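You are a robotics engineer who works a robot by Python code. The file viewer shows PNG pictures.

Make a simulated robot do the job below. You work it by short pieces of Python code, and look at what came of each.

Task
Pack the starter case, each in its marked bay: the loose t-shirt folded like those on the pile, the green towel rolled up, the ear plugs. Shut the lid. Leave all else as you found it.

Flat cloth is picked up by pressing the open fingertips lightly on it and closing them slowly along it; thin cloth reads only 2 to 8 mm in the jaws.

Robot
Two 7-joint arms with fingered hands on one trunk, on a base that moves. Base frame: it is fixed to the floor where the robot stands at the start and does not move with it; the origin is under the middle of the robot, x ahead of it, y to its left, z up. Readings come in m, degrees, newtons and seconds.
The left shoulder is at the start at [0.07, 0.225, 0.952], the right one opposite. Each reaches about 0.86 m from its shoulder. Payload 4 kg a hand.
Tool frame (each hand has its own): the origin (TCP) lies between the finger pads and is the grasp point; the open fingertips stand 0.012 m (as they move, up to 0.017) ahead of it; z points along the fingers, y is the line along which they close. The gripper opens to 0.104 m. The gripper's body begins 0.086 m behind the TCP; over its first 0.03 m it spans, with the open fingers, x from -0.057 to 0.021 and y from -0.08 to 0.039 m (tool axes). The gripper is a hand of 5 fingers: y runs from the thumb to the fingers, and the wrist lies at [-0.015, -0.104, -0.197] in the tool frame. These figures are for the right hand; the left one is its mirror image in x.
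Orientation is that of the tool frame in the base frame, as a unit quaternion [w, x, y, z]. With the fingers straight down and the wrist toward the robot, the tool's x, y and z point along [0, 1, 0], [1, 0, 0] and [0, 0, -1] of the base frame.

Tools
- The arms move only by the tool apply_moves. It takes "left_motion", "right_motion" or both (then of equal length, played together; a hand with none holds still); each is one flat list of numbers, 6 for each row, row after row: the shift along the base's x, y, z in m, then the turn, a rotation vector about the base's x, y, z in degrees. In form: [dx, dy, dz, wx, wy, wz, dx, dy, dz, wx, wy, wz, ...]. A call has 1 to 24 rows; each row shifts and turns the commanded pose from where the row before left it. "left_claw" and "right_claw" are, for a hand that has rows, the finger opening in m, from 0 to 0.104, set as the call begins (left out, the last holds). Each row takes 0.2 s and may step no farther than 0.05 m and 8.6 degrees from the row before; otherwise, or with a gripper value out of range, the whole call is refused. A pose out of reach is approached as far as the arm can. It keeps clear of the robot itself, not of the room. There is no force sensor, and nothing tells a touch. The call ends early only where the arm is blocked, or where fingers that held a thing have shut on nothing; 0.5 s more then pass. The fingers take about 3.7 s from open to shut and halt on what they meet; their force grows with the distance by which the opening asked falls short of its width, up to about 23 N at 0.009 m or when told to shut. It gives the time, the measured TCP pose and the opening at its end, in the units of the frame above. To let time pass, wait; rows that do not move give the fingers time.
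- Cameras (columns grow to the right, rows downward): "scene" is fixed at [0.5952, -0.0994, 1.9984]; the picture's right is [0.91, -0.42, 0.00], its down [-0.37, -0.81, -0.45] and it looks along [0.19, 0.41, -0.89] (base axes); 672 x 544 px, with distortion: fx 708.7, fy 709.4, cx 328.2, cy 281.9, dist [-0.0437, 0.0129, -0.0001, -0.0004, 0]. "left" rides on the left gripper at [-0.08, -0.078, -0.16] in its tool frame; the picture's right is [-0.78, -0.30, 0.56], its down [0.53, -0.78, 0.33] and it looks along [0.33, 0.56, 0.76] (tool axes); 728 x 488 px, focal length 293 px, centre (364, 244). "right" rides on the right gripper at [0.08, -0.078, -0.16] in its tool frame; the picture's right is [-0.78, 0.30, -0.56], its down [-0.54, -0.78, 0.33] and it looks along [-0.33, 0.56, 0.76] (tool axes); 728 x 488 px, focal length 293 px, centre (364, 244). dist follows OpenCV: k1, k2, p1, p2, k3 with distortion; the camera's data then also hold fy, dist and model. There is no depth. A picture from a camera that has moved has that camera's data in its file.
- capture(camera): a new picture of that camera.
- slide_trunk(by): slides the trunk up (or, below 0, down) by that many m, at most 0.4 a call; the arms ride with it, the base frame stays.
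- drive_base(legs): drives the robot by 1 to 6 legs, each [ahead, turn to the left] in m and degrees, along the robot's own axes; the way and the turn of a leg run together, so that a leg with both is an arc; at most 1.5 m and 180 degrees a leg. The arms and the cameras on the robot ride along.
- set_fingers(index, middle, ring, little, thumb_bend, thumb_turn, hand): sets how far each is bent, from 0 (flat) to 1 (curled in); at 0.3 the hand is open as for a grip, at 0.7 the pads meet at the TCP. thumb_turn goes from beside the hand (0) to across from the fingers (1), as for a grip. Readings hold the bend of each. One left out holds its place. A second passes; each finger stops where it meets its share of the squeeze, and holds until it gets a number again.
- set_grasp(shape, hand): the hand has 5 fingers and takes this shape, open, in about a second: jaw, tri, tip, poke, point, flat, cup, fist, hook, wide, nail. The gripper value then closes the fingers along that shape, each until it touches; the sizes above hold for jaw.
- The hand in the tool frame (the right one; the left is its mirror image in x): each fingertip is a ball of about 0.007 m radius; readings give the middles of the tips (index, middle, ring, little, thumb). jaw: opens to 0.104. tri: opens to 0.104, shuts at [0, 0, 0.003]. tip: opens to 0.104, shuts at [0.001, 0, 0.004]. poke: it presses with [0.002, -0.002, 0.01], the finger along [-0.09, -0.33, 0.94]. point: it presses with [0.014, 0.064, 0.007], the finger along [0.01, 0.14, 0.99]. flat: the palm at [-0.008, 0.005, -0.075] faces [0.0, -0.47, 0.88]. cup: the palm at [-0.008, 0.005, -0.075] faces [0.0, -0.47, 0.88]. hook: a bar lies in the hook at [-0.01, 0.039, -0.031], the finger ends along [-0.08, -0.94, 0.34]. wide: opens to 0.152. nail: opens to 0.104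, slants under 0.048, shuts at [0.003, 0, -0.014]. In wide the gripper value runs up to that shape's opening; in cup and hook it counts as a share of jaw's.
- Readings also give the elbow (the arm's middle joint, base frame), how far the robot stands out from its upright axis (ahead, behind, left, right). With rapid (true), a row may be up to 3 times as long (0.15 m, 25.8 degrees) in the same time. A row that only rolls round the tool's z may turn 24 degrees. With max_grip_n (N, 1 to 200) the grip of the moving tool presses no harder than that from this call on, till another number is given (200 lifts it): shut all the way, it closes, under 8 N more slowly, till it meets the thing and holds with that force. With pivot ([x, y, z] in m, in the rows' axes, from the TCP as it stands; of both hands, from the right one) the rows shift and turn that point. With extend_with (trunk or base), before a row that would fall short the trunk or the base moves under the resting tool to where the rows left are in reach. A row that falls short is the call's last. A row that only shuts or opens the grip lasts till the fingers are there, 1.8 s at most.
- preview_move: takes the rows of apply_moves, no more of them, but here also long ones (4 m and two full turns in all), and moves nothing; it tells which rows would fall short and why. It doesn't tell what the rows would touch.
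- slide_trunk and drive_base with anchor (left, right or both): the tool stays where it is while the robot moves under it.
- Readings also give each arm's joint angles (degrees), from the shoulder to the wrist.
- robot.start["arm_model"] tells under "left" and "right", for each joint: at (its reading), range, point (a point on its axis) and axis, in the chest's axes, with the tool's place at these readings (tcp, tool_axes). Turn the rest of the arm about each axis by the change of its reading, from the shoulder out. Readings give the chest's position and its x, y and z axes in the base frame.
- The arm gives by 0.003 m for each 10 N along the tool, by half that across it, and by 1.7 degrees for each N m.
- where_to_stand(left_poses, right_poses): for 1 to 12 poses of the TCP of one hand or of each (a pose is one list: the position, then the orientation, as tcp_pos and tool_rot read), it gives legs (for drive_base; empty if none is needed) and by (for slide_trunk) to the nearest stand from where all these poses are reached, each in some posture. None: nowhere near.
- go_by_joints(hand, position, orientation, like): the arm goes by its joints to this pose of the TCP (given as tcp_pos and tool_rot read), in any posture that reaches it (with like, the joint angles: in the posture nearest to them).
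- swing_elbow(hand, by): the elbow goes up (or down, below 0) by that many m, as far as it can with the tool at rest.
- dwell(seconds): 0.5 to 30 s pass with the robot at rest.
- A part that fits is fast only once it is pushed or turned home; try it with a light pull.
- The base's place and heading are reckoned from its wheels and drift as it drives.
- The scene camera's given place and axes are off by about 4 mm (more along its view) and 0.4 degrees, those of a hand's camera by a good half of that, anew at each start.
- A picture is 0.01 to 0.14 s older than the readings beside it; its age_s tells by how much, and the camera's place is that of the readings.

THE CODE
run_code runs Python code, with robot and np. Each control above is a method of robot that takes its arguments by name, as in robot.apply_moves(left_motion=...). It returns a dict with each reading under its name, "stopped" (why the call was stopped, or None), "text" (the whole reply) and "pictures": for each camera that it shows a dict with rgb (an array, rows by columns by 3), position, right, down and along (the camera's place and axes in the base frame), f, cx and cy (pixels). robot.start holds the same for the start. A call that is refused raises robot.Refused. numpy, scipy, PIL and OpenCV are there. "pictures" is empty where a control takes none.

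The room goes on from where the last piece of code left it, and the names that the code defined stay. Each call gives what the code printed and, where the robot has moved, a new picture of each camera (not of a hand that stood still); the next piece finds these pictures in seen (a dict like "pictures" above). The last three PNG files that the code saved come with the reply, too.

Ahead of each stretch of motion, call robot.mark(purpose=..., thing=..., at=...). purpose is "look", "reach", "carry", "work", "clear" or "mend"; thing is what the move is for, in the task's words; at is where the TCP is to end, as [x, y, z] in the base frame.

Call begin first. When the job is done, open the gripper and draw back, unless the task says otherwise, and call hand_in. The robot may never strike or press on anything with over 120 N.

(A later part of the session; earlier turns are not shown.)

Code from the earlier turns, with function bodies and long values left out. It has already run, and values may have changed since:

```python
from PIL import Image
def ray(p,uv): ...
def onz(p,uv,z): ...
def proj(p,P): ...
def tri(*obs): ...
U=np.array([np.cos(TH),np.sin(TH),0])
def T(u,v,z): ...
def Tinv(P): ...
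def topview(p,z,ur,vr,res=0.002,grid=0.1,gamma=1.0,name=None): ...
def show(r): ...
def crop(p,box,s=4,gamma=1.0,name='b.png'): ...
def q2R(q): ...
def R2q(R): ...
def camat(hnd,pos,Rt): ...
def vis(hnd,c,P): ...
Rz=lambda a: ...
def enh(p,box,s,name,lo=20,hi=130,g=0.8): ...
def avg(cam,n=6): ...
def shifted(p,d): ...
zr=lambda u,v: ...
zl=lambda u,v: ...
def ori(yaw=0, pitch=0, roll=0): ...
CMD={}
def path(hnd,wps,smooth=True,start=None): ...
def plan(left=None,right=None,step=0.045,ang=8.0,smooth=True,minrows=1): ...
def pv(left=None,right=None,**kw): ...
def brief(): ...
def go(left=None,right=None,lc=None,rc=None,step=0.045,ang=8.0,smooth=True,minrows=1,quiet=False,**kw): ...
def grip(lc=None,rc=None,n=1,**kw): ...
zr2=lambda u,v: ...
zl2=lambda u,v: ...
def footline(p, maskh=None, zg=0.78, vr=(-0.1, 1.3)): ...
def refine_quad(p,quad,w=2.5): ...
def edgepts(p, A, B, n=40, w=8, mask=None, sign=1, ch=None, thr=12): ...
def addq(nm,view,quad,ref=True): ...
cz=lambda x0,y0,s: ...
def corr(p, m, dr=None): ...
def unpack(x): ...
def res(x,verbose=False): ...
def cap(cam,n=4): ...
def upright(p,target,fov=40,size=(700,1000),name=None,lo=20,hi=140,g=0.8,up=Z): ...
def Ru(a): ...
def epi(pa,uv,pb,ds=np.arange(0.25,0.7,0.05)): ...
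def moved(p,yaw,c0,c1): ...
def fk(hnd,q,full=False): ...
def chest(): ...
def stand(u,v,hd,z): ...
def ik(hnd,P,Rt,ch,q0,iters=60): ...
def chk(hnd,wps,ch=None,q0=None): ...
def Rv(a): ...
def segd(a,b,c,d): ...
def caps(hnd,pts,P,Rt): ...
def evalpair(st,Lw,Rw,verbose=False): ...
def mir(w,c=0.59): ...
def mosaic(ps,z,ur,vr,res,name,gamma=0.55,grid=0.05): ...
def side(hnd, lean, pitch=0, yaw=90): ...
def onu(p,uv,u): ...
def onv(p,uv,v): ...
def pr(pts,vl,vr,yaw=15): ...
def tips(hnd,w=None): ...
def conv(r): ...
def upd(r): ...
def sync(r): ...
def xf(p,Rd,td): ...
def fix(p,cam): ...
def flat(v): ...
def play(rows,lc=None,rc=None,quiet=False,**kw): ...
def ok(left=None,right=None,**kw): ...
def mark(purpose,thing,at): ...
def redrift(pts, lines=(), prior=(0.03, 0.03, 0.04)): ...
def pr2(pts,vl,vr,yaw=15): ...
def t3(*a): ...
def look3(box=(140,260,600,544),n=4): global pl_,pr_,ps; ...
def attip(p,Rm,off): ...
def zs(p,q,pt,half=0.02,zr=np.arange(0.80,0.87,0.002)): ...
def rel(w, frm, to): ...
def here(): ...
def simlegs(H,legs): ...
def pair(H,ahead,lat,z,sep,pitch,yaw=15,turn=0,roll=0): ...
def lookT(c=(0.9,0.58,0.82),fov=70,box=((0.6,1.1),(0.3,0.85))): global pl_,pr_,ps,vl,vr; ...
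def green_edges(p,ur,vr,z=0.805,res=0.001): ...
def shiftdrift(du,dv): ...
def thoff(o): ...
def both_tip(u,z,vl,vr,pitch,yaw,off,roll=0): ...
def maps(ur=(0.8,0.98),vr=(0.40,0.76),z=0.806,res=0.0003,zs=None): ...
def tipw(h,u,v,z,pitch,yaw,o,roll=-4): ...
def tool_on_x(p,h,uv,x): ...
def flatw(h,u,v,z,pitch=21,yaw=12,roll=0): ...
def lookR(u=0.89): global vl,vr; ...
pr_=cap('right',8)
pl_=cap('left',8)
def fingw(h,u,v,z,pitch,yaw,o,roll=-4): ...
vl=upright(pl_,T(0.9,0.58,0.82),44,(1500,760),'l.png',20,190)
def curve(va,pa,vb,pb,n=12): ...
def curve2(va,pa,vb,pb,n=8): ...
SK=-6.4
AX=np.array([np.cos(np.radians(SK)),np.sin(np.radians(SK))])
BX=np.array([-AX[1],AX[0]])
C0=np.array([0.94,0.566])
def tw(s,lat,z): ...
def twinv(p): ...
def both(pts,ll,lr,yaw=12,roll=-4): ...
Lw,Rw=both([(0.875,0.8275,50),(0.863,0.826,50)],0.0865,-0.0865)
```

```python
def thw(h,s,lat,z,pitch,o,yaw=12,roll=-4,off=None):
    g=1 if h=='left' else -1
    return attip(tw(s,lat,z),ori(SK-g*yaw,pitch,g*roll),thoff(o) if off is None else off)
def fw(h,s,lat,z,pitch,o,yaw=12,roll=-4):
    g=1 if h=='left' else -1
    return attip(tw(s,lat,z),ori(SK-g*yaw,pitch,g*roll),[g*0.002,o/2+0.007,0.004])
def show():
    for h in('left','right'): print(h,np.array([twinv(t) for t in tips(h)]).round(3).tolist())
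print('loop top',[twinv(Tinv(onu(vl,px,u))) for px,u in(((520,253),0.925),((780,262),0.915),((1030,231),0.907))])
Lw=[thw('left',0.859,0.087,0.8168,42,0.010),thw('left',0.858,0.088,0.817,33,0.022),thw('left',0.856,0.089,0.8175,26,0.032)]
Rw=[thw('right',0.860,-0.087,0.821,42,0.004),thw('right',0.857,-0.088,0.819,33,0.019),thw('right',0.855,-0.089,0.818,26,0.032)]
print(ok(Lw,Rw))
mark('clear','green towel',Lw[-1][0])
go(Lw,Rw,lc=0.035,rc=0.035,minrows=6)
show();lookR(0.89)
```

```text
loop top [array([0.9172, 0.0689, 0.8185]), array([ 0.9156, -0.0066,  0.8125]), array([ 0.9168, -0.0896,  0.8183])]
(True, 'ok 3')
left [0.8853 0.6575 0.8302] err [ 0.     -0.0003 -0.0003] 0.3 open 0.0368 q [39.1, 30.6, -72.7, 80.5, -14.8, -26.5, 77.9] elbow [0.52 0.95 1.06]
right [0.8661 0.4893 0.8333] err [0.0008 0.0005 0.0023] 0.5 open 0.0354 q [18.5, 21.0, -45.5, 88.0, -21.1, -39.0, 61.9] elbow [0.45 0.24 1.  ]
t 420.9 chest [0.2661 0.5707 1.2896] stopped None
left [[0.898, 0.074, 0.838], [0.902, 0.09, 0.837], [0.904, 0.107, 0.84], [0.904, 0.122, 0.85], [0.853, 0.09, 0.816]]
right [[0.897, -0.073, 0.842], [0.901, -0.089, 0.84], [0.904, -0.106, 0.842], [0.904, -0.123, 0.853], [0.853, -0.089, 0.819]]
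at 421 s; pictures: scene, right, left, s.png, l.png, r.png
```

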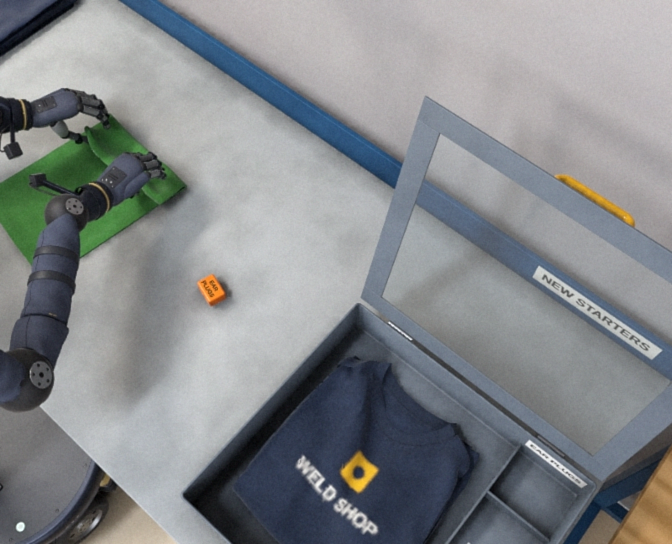

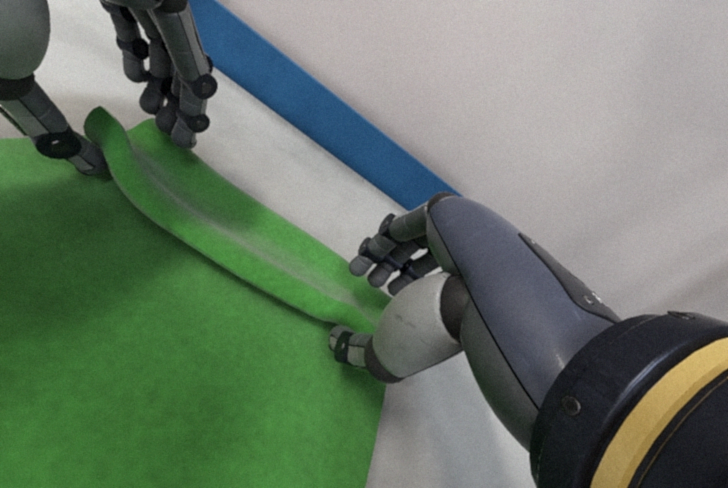

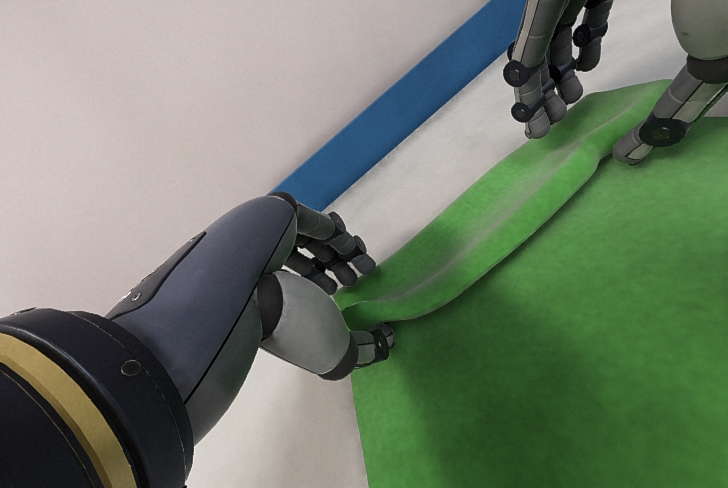

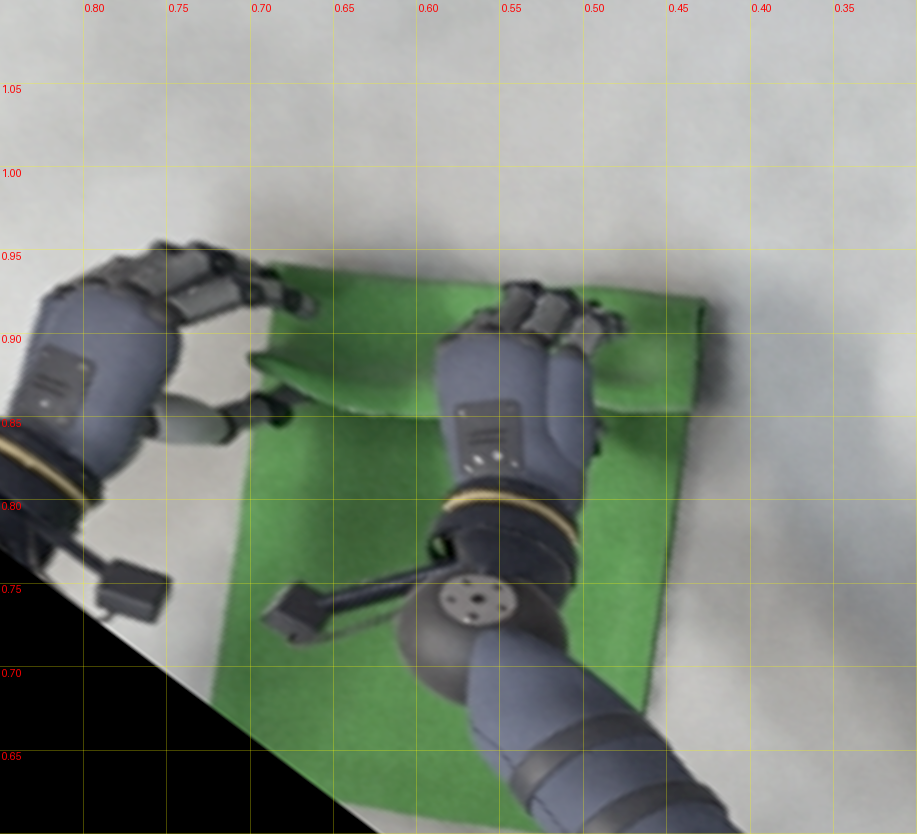

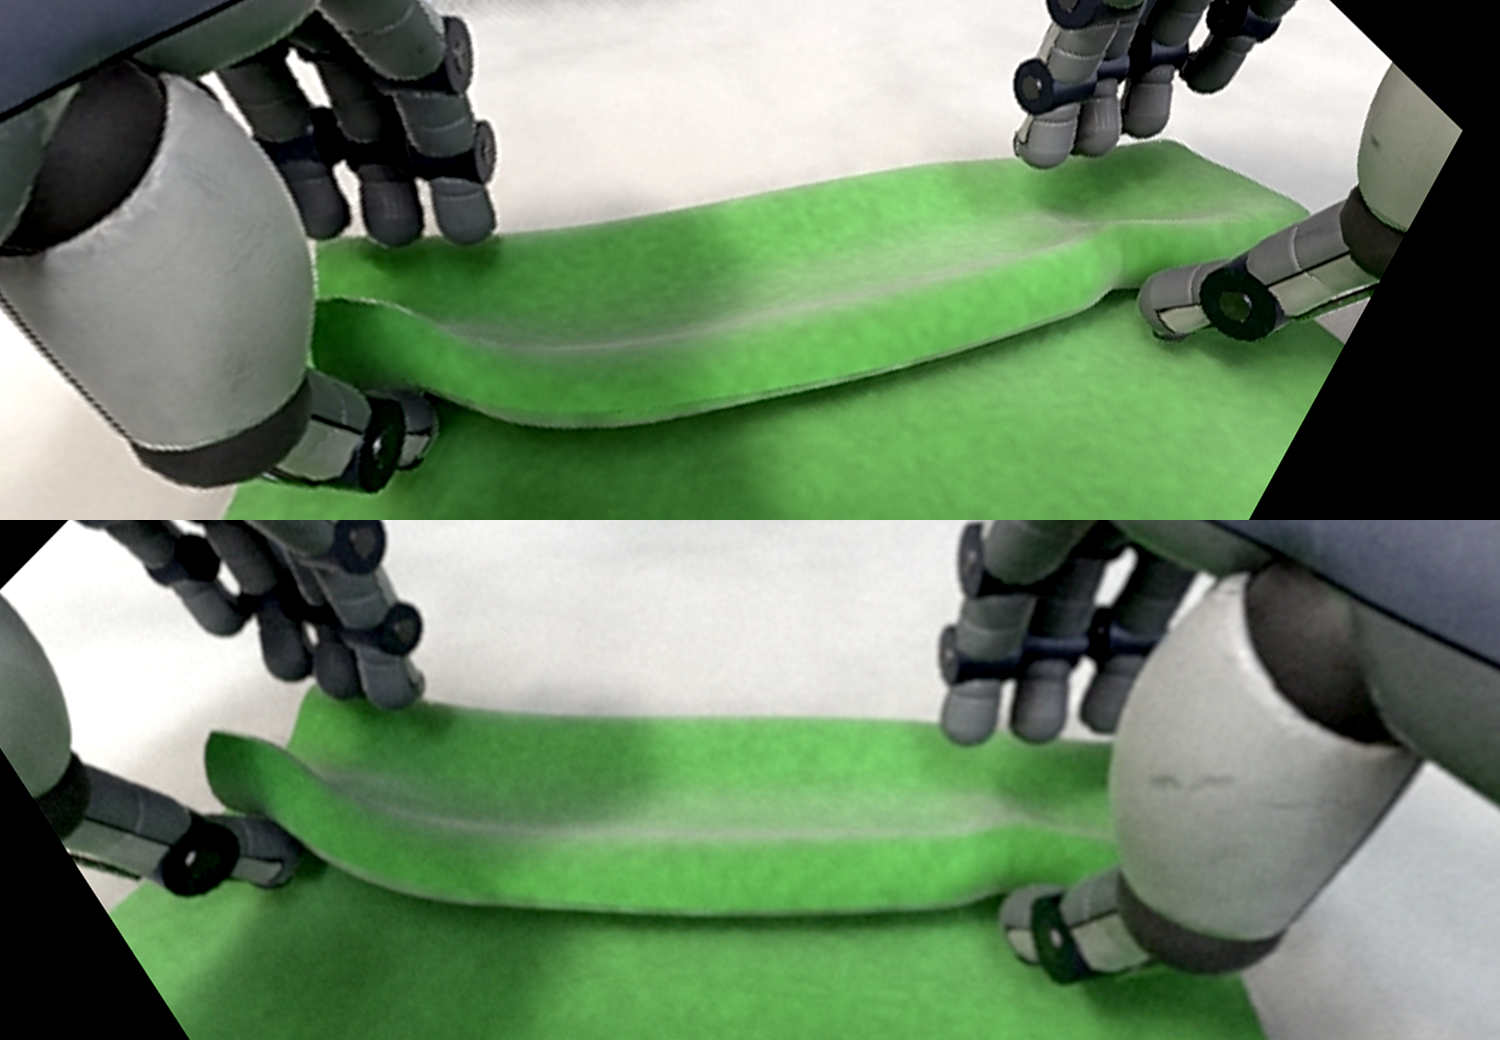

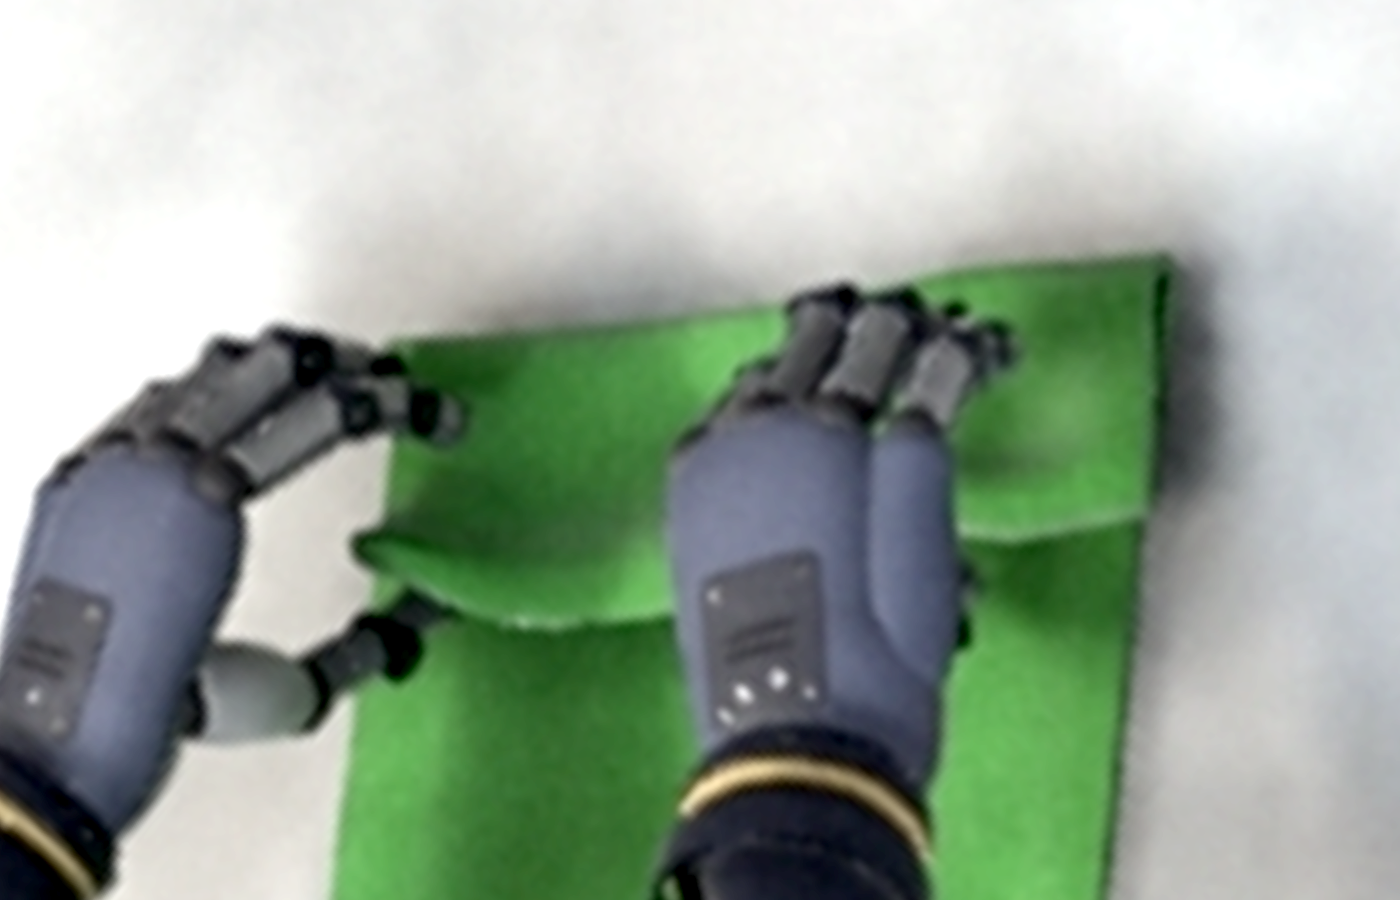

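```python
def pairw(pts,lat=0.08,yaw=10,f=None,dzr=0.0,dsl=0.0,dsr=0.0):
    f=f or thw
    return [f('left',s+dsl,lat,z,p,o,yaw) for s,z,p,o in pts],[f('right',s+dsr,-lat,z+dzr,p,o,yaw) for s,z,p,o in pts]
Lw,Rw=pairw([(0.848,0.845,14,0.03),(0.875,0.849,3,0.03),(0.894,0.836,-5,0.03)],dsr=0.004)
Lw=[thw('left',0.846,0.087,0.825,22,0.035)]+Lw;Rw=[thw('right',0.848,-0.087,0.826,22,0.035)]+Rw
print(ok(Lw,Rw))
mark('reach','green towel',tw(0.917,0.08,0.815))
go(Lw,Rw,lc=0.03,rc=0.03,step=0.02)
show();lookR(0.9);maps((0.83,0.97),(0.40,0.72),z=0.81,zs=0.81)
```

```text
(True, 'ok 4')
left [0.925  0.6441 0.8371] err [ 0.     -0.0003  0.0001] 0.1 open 0.0288 q [65.4, 16.5, -92.5, 56.3, 58.5, -40.0, 37.2] elbow [0.62 0.88 1.16]
right [0.9124 0.4931 0.8396] err [0.0004 0.0008 0.0026] 0.5 open 0.0292 q [42.0, 12.9, -47.3, 65.7, 22.3, -61.9, 36.8] elbow [0.57 0.29 1.06]
t 422.5 chest [0.2658 0.571  1.2903] stopped None
left [[0.937, 0.066, 0.832], [0.939, 0.083, 0.831], [0.942, 0.099, 0.834], [0.948, 0.115, 0.845], [0.895, 0.078, 0.836]]
right [[0.941, -0.066, 0.835], [0.943, -0.082, 0.834], [0.947, -0.098, 0.835], [0.953, -0.114, 0.846], [0.899, -0.079, 0.839]]
at 423 s; pictures: scene, right, left, l.png, r.png, s.png
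```

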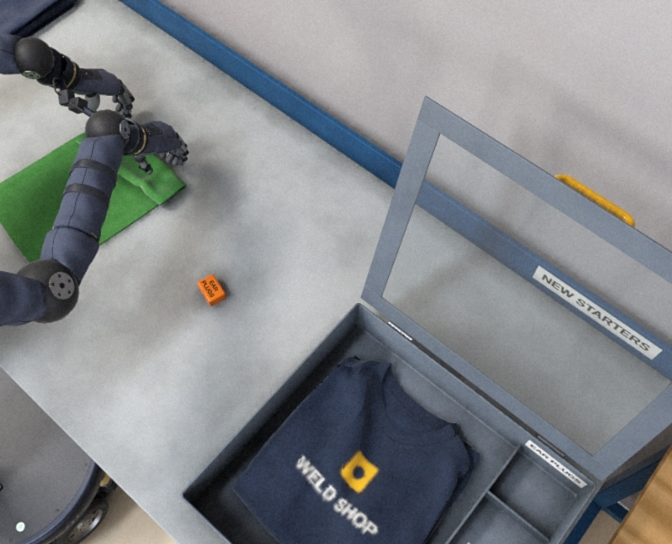

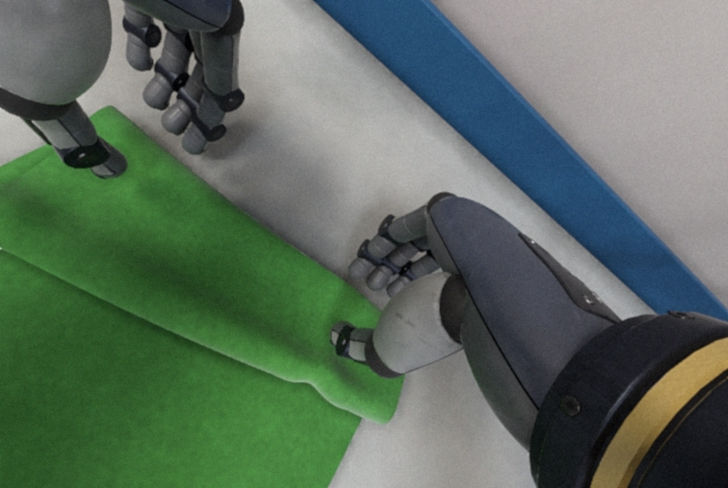

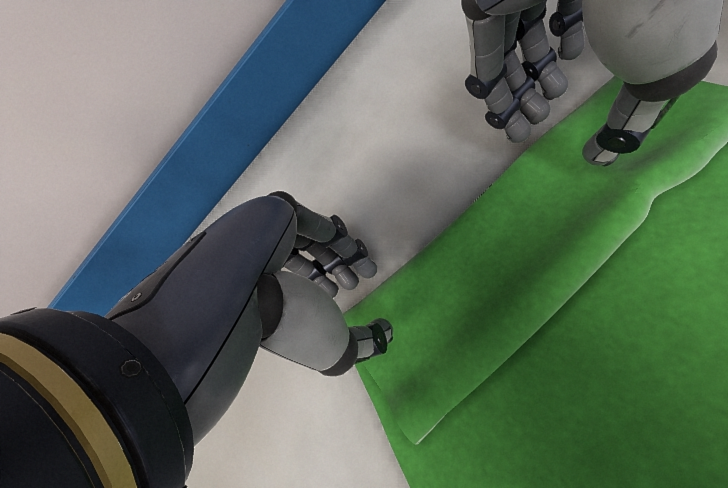

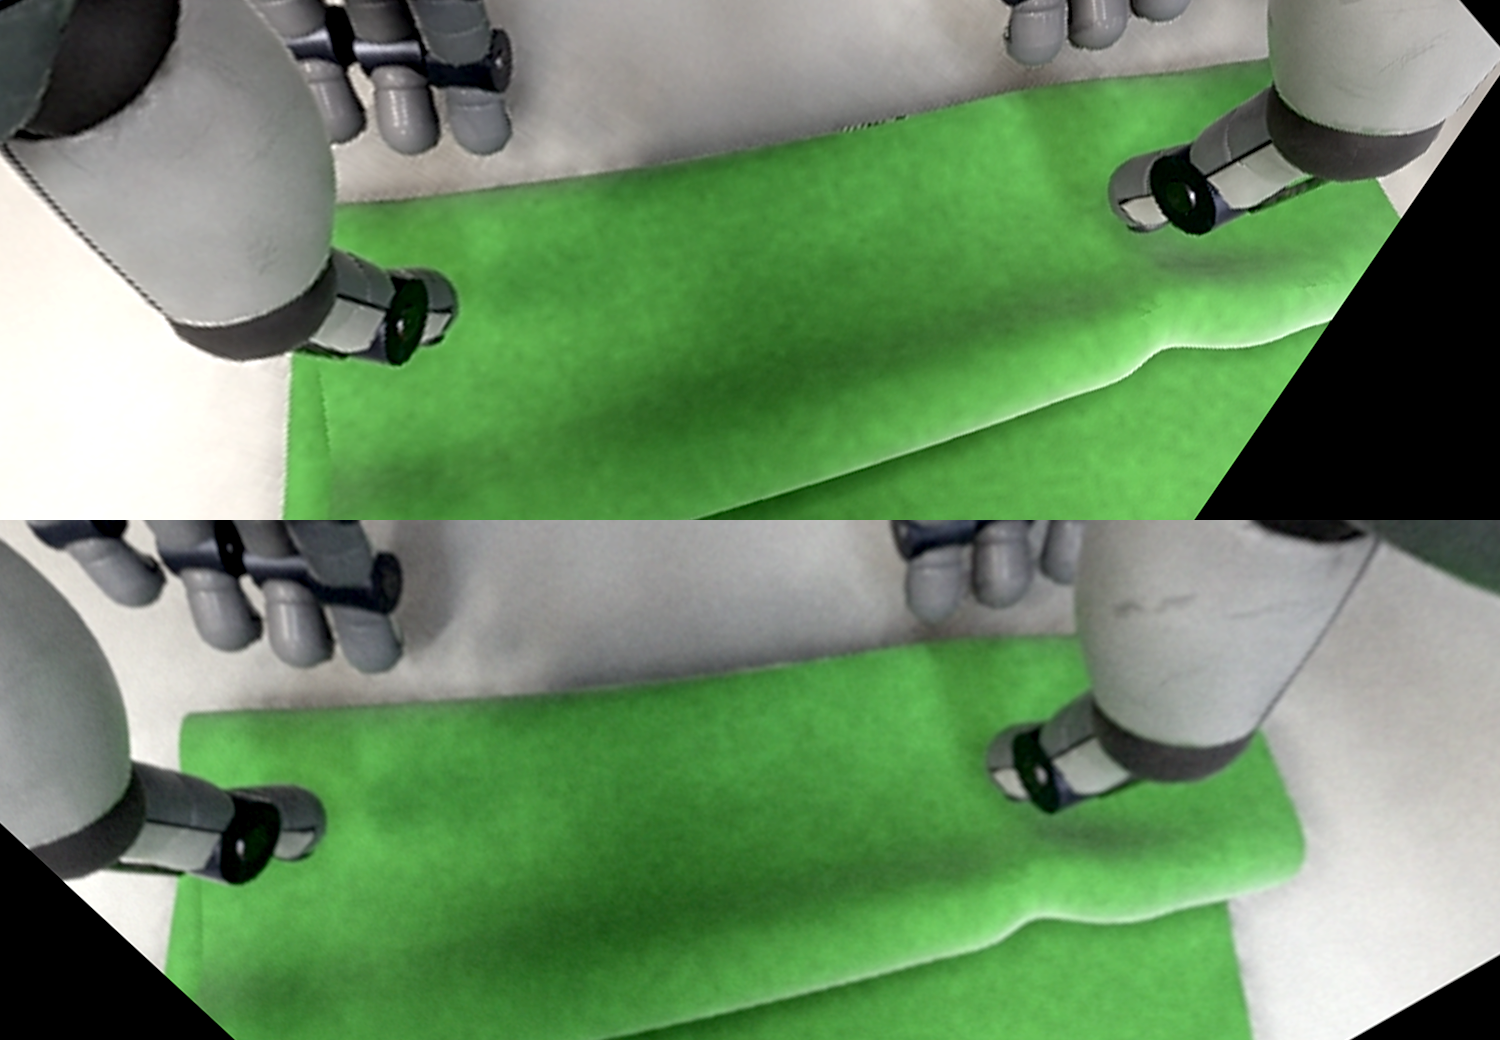

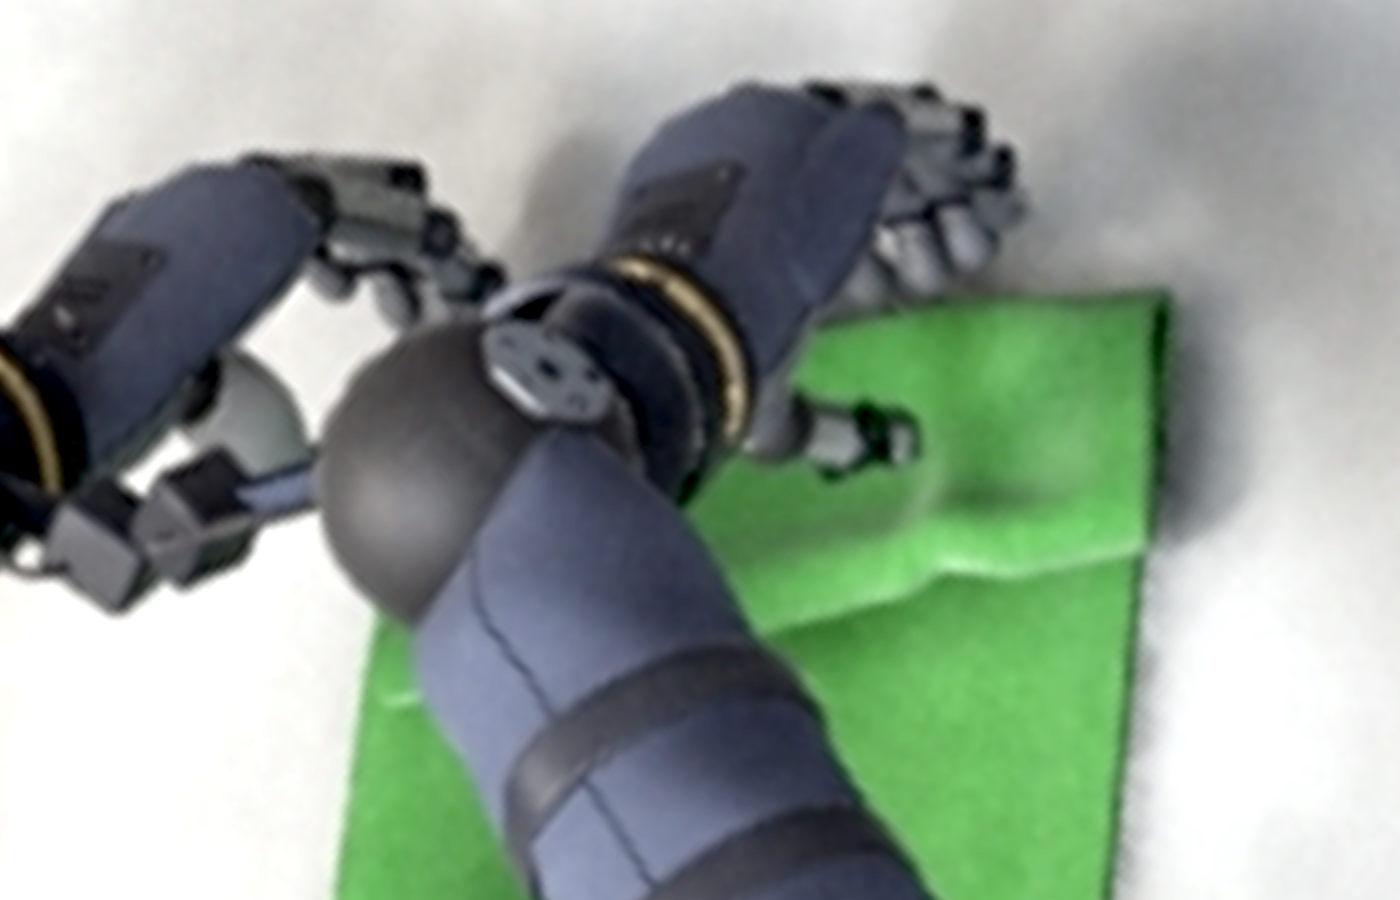

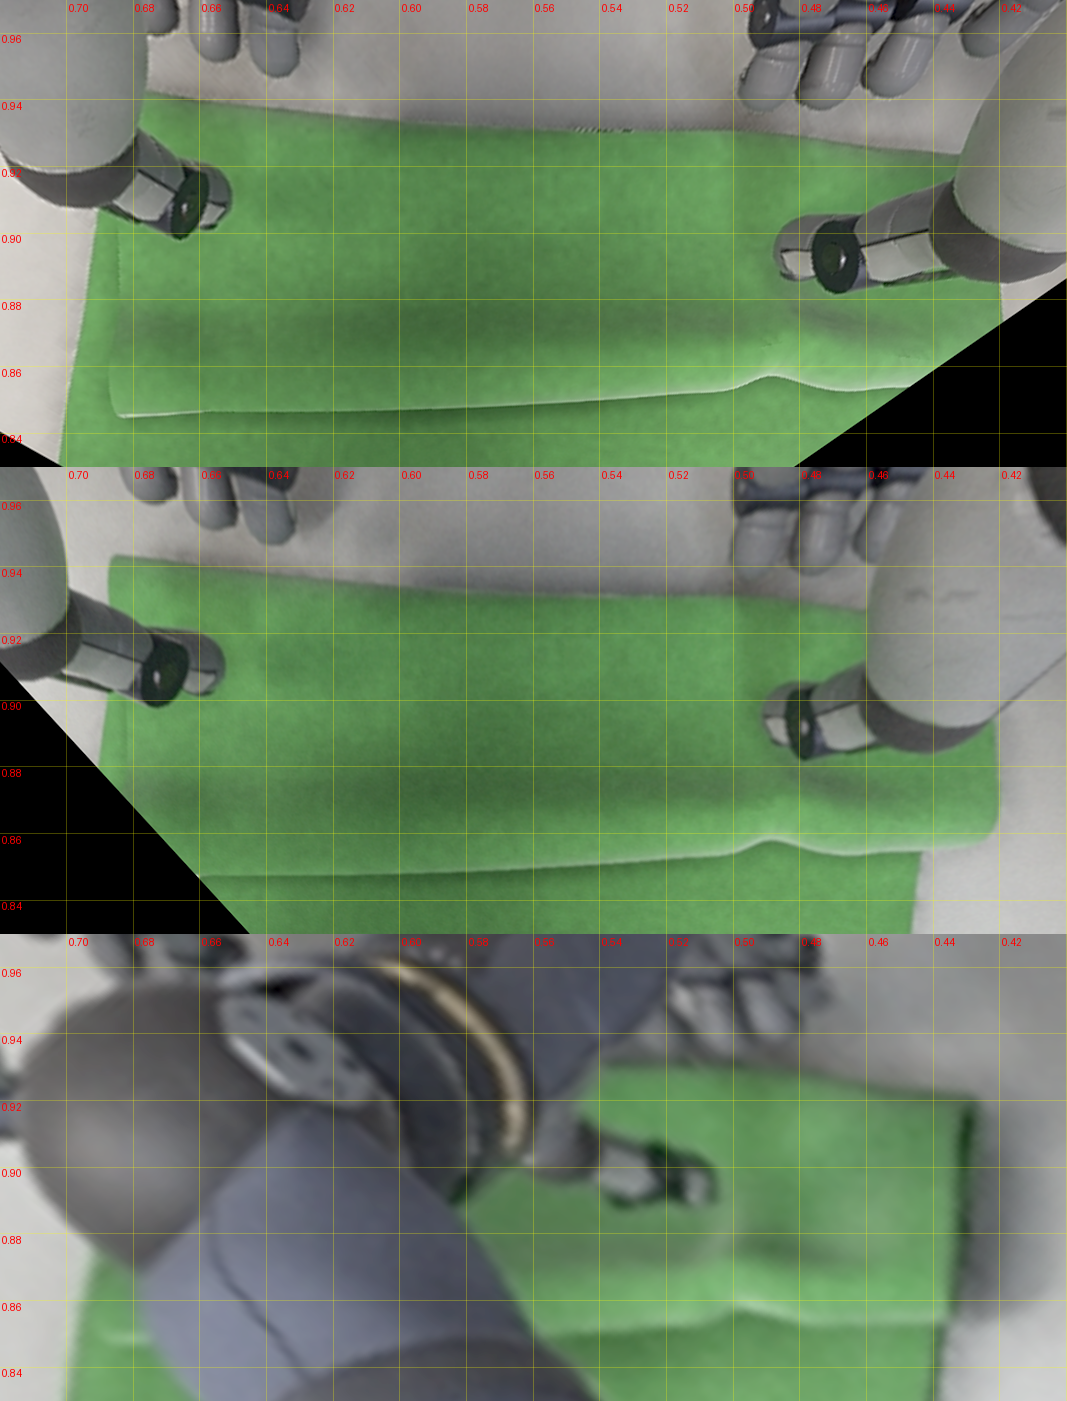

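```python
a=upright(pl_,T(0.86,0.66,0.81),22,(1400,700),None,30,170,up=U);b=upright(pl_,T(0.855,0.55,0.81),26,(1400,700),None,30,170,up=U)
Image.fromarray(np.vstack([a['rgb'],b['rgb']])).save('l.png')
print(Tinv(pl_['position']),Tinv(pr_['position']))
print(t3((pl_,(650,203)),(pr_,(308,381))))
print(t3((pl_,(416,444)),(pr_,(-10,243))))
```

```text
[0.8432 0.5944 1.0098] [0.8477 0.559  1.0111]
(array([0.8591, 0.4833, 0.7908]), [0.001, 0.001])
(array([0.8473, 0.7936, 0.5671]), [0.0003, 0.0003])
at 423 s; pictures: l.png
```

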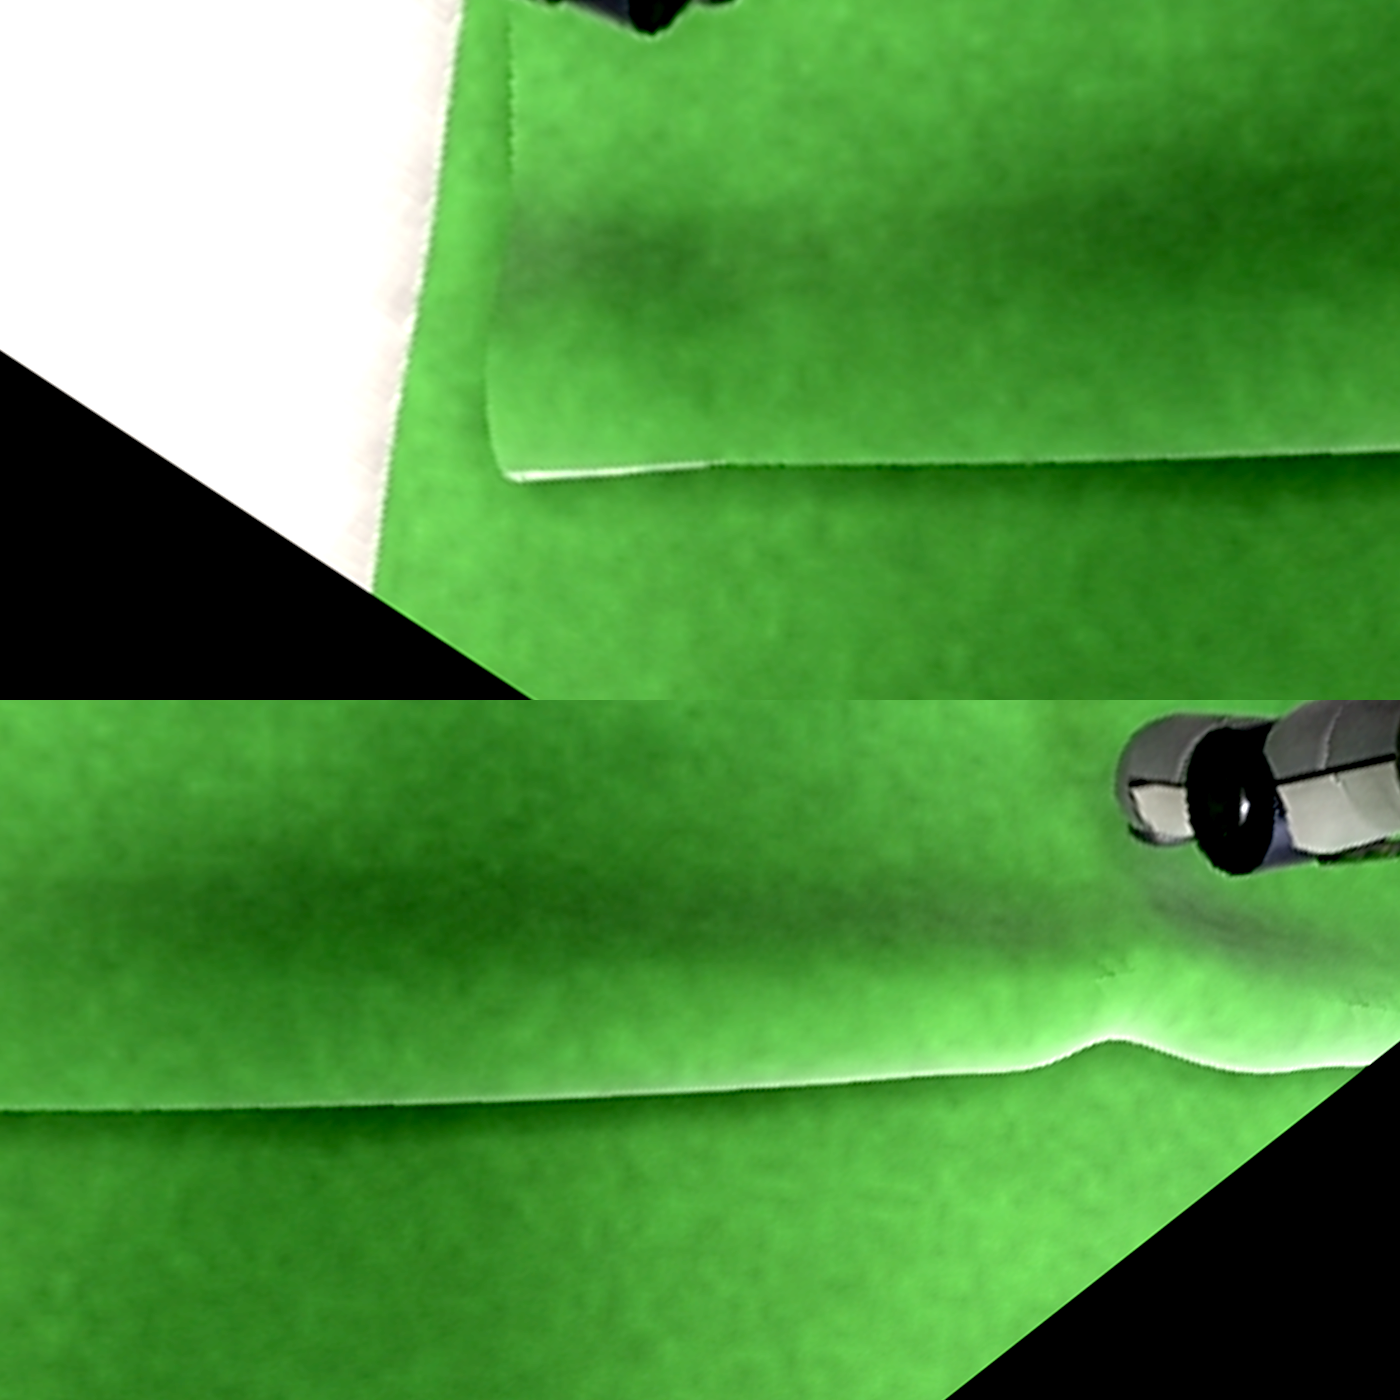

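```python
Lw,Rw=pairw([(0.897,0.824,-7,0.029),(0.897,0.8145,-7,0.029)],lat=0.083,dsr=0.008,dzr=-0.0025)
print(ok(Lw,Rw))
go(Lw,Rw,step=0.008,quiet=True);show()
Lw=[(tuple(np.array(Lw[-1][0])+np.r_[AX*0.007,0.0008]),Lw[-1][1])];Rw=[(tuple(np.array(Rw[-1][0])+np.r_[AX*0.007,0.0008]),Rw[-1][1])]
go(Lw,Rw,lc=0.0,rc=0.0,minrows=5,quiet=True)
grip(0.0,0.0,n=2)
show();lookR(0.91)
```

```text
(True, 'ok 1')
left [[0.94, 0.068, 0.809], [0.941, 0.087, 0.808], [0.946, 0.102, 0.811], [0.952, 0.118, 0.822], [0.898, 0.082, 0.814]]
right [[0.949, -0.07, 0.809], [0.951, -0.085, 0.808], [0.954, -0.101, 0.81], [0.961, -0.117, 0.821], [0.906, -0.082, 0.815]]
left [0.9352 0.6457 0.8163] err [ 0.0003 -0.0008  0.0007] 0.3 open 0.0 q [63.7, 11.8, -91.0, 45.8, 64.1, -38.5, 28.3] elbow [0.62 0.85 1.14]
right [0.9258 0.4883 0.816 ] err [0.0007 0.0005 0.0029] 0.2 open 0.0 q [44.2, 9.8, -47.0, 55.3, 24.4, -57.5, 32.8] elbow [0.58 0.31 1.06]
t 426.4 chest [0.2656 0.5706 1.2903] stopped None
left [[0.93, 0.071, 0.811], [0.932, 0.088, 0.81], [0.931, 0.106, 0.813], [0.936, 0.121, 0.826], [0.916, 0.079, 0.813]]
right [[0.937, -0.072, 0.812], [0.939, -0.09, 0.811], [0.939, -0.105, 0.814], [0.944, -0.121, 0.825], [0.924, -0.08, 0.815]]
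at 426 s; pictures: scene, right, left, s.png, l.png, r.png
```

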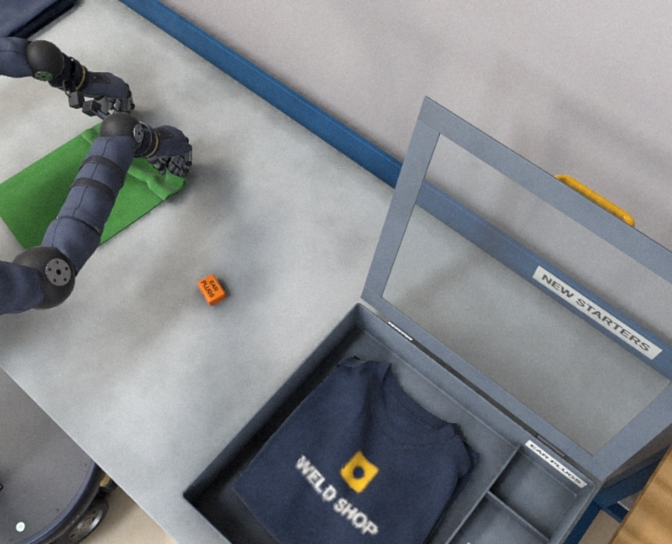

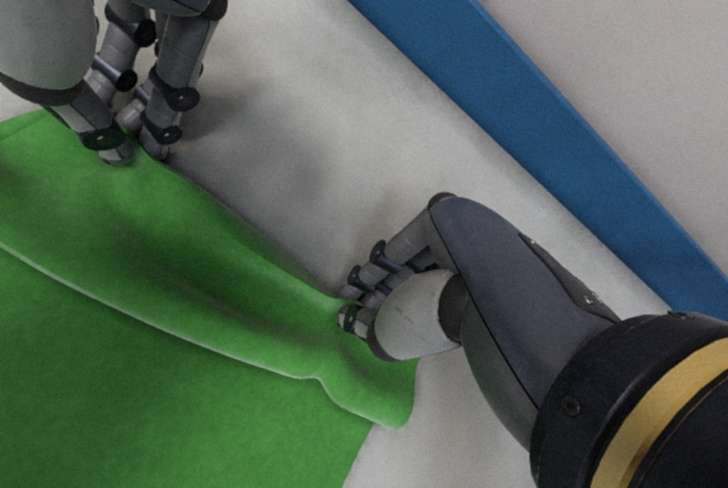

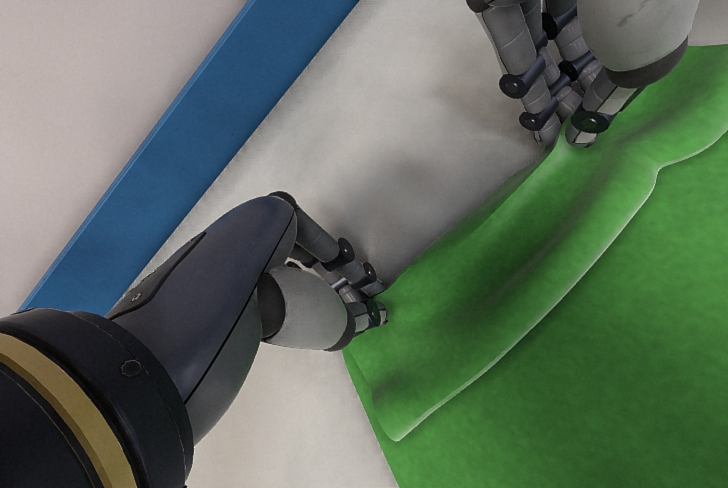

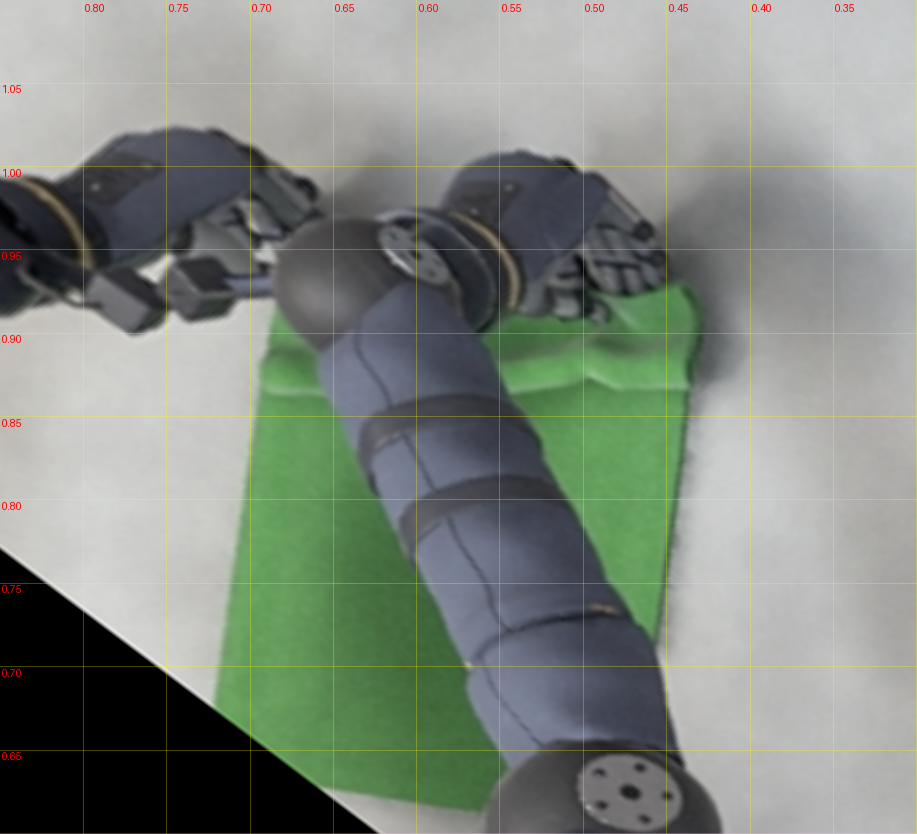

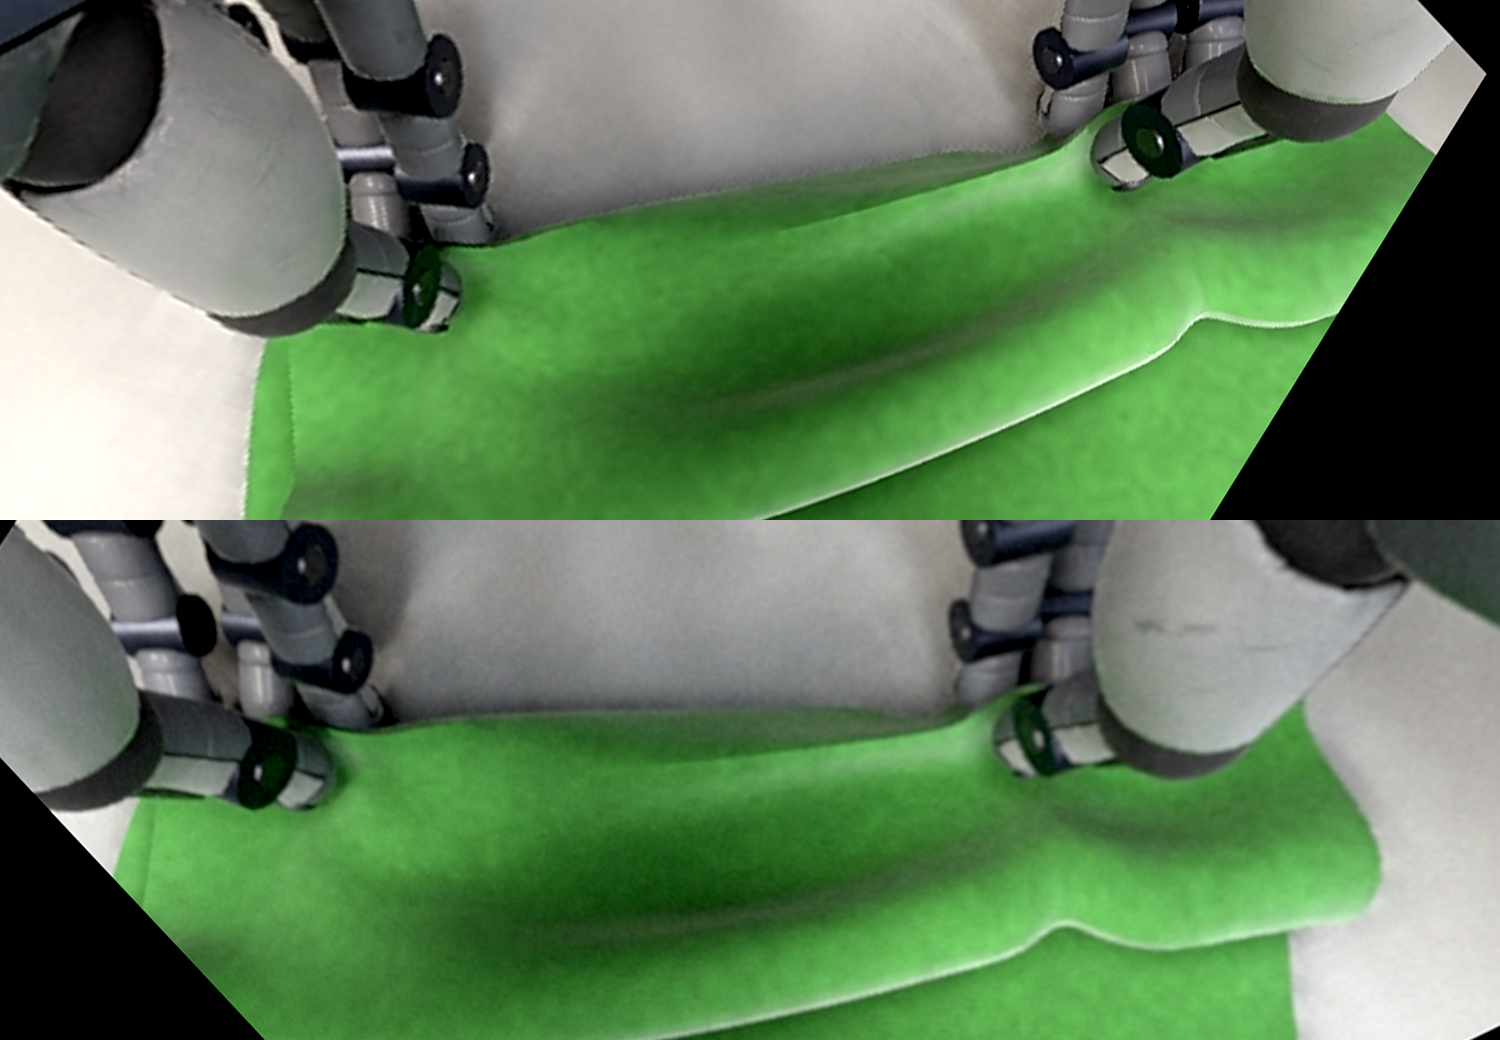

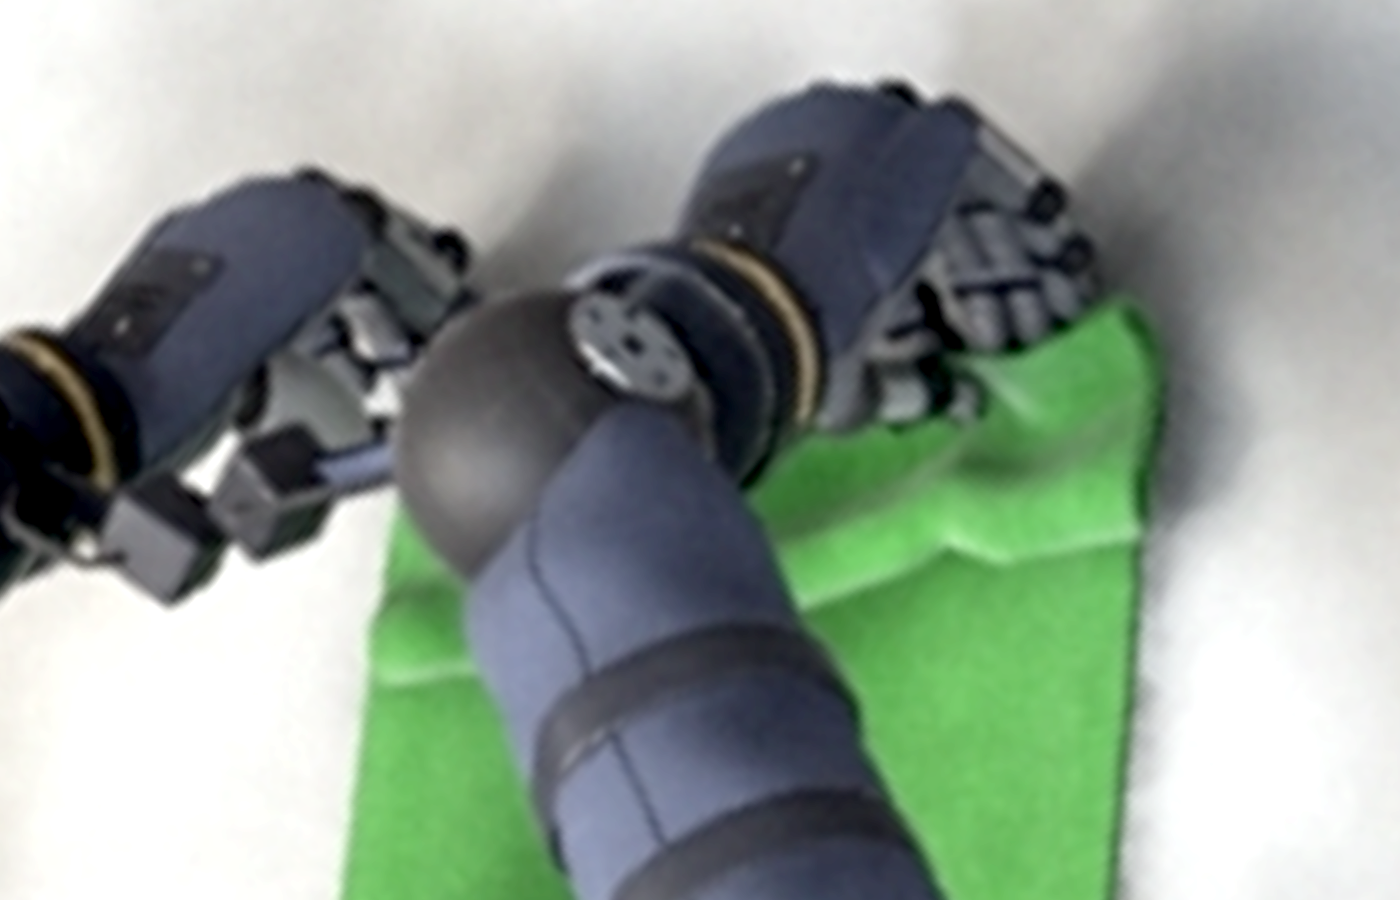

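```python
def both2(pts,ll,lr,yaw=10,roll=-4,dsl=0,dsr=0,dzr=-0.002):
    return [(tw(s+dsl,ll,z),ori(SK-yaw,p,roll)) for s,z,p in pts],[(tw(s+dsr,lr,z+dzr),ori(SK+yaw,p,-roll)) for s,z,p in pts]
print(twinv(Tinv(CMD['left'][0])),twinv(Tinv(CMD['right'][0])))
Lw,Rw=both2([(0.924,0.829,2),(0.914,0.842,16)],0.0795,-0.0795,dsl=-0.002,dsr=0.004)
print(ok(Lw,Rw))
mark('work','green towel',tw(0.85,0.08,0.828))
go(Lw,Rw,step=0.01)
show();lookR(0.9)
```

```text
[0.9259 0.0794 0.8156] [ 0.9339 -0.0794  0.8131]
(True, 'ok 3')
left [0.9214 0.6474 0.8415] err [ 0.0004 -0.0007 -0.0005] 0.2 open 0.0 q [54.1, 25.8, -84.7, 72.6, 12.9, -31.0, 67.7] elbow [0.58 0.93 1.11]
right [0.9103 0.4899 0.8421] err [0.001  0.0004 0.0021] 0.4 open 0.0 q [30.4, 17.9, -47.5, 79.1, -2.2, -47.3, 51.7] elbow [0.51 0.26 1.02]
t 428.0 chest [0.2663 0.5709 1.29  ] stopped None
left [[0.918, 0.072, 0.839], [0.921, 0.088, 0.837], [0.919, 0.105, 0.839], [0.918, 0.121, 0.851], [0.905, 0.079, 0.835]]
right [[0.923, -0.071, 0.839], [0.925, -0.089, 0.838], [0.924, -0.106, 0.84], [0.924, -0.122, 0.851], [0.911, -0.08, 0.837]]
at 428 s; pictures: scene, right, left, s.png, l.png, r.png
```

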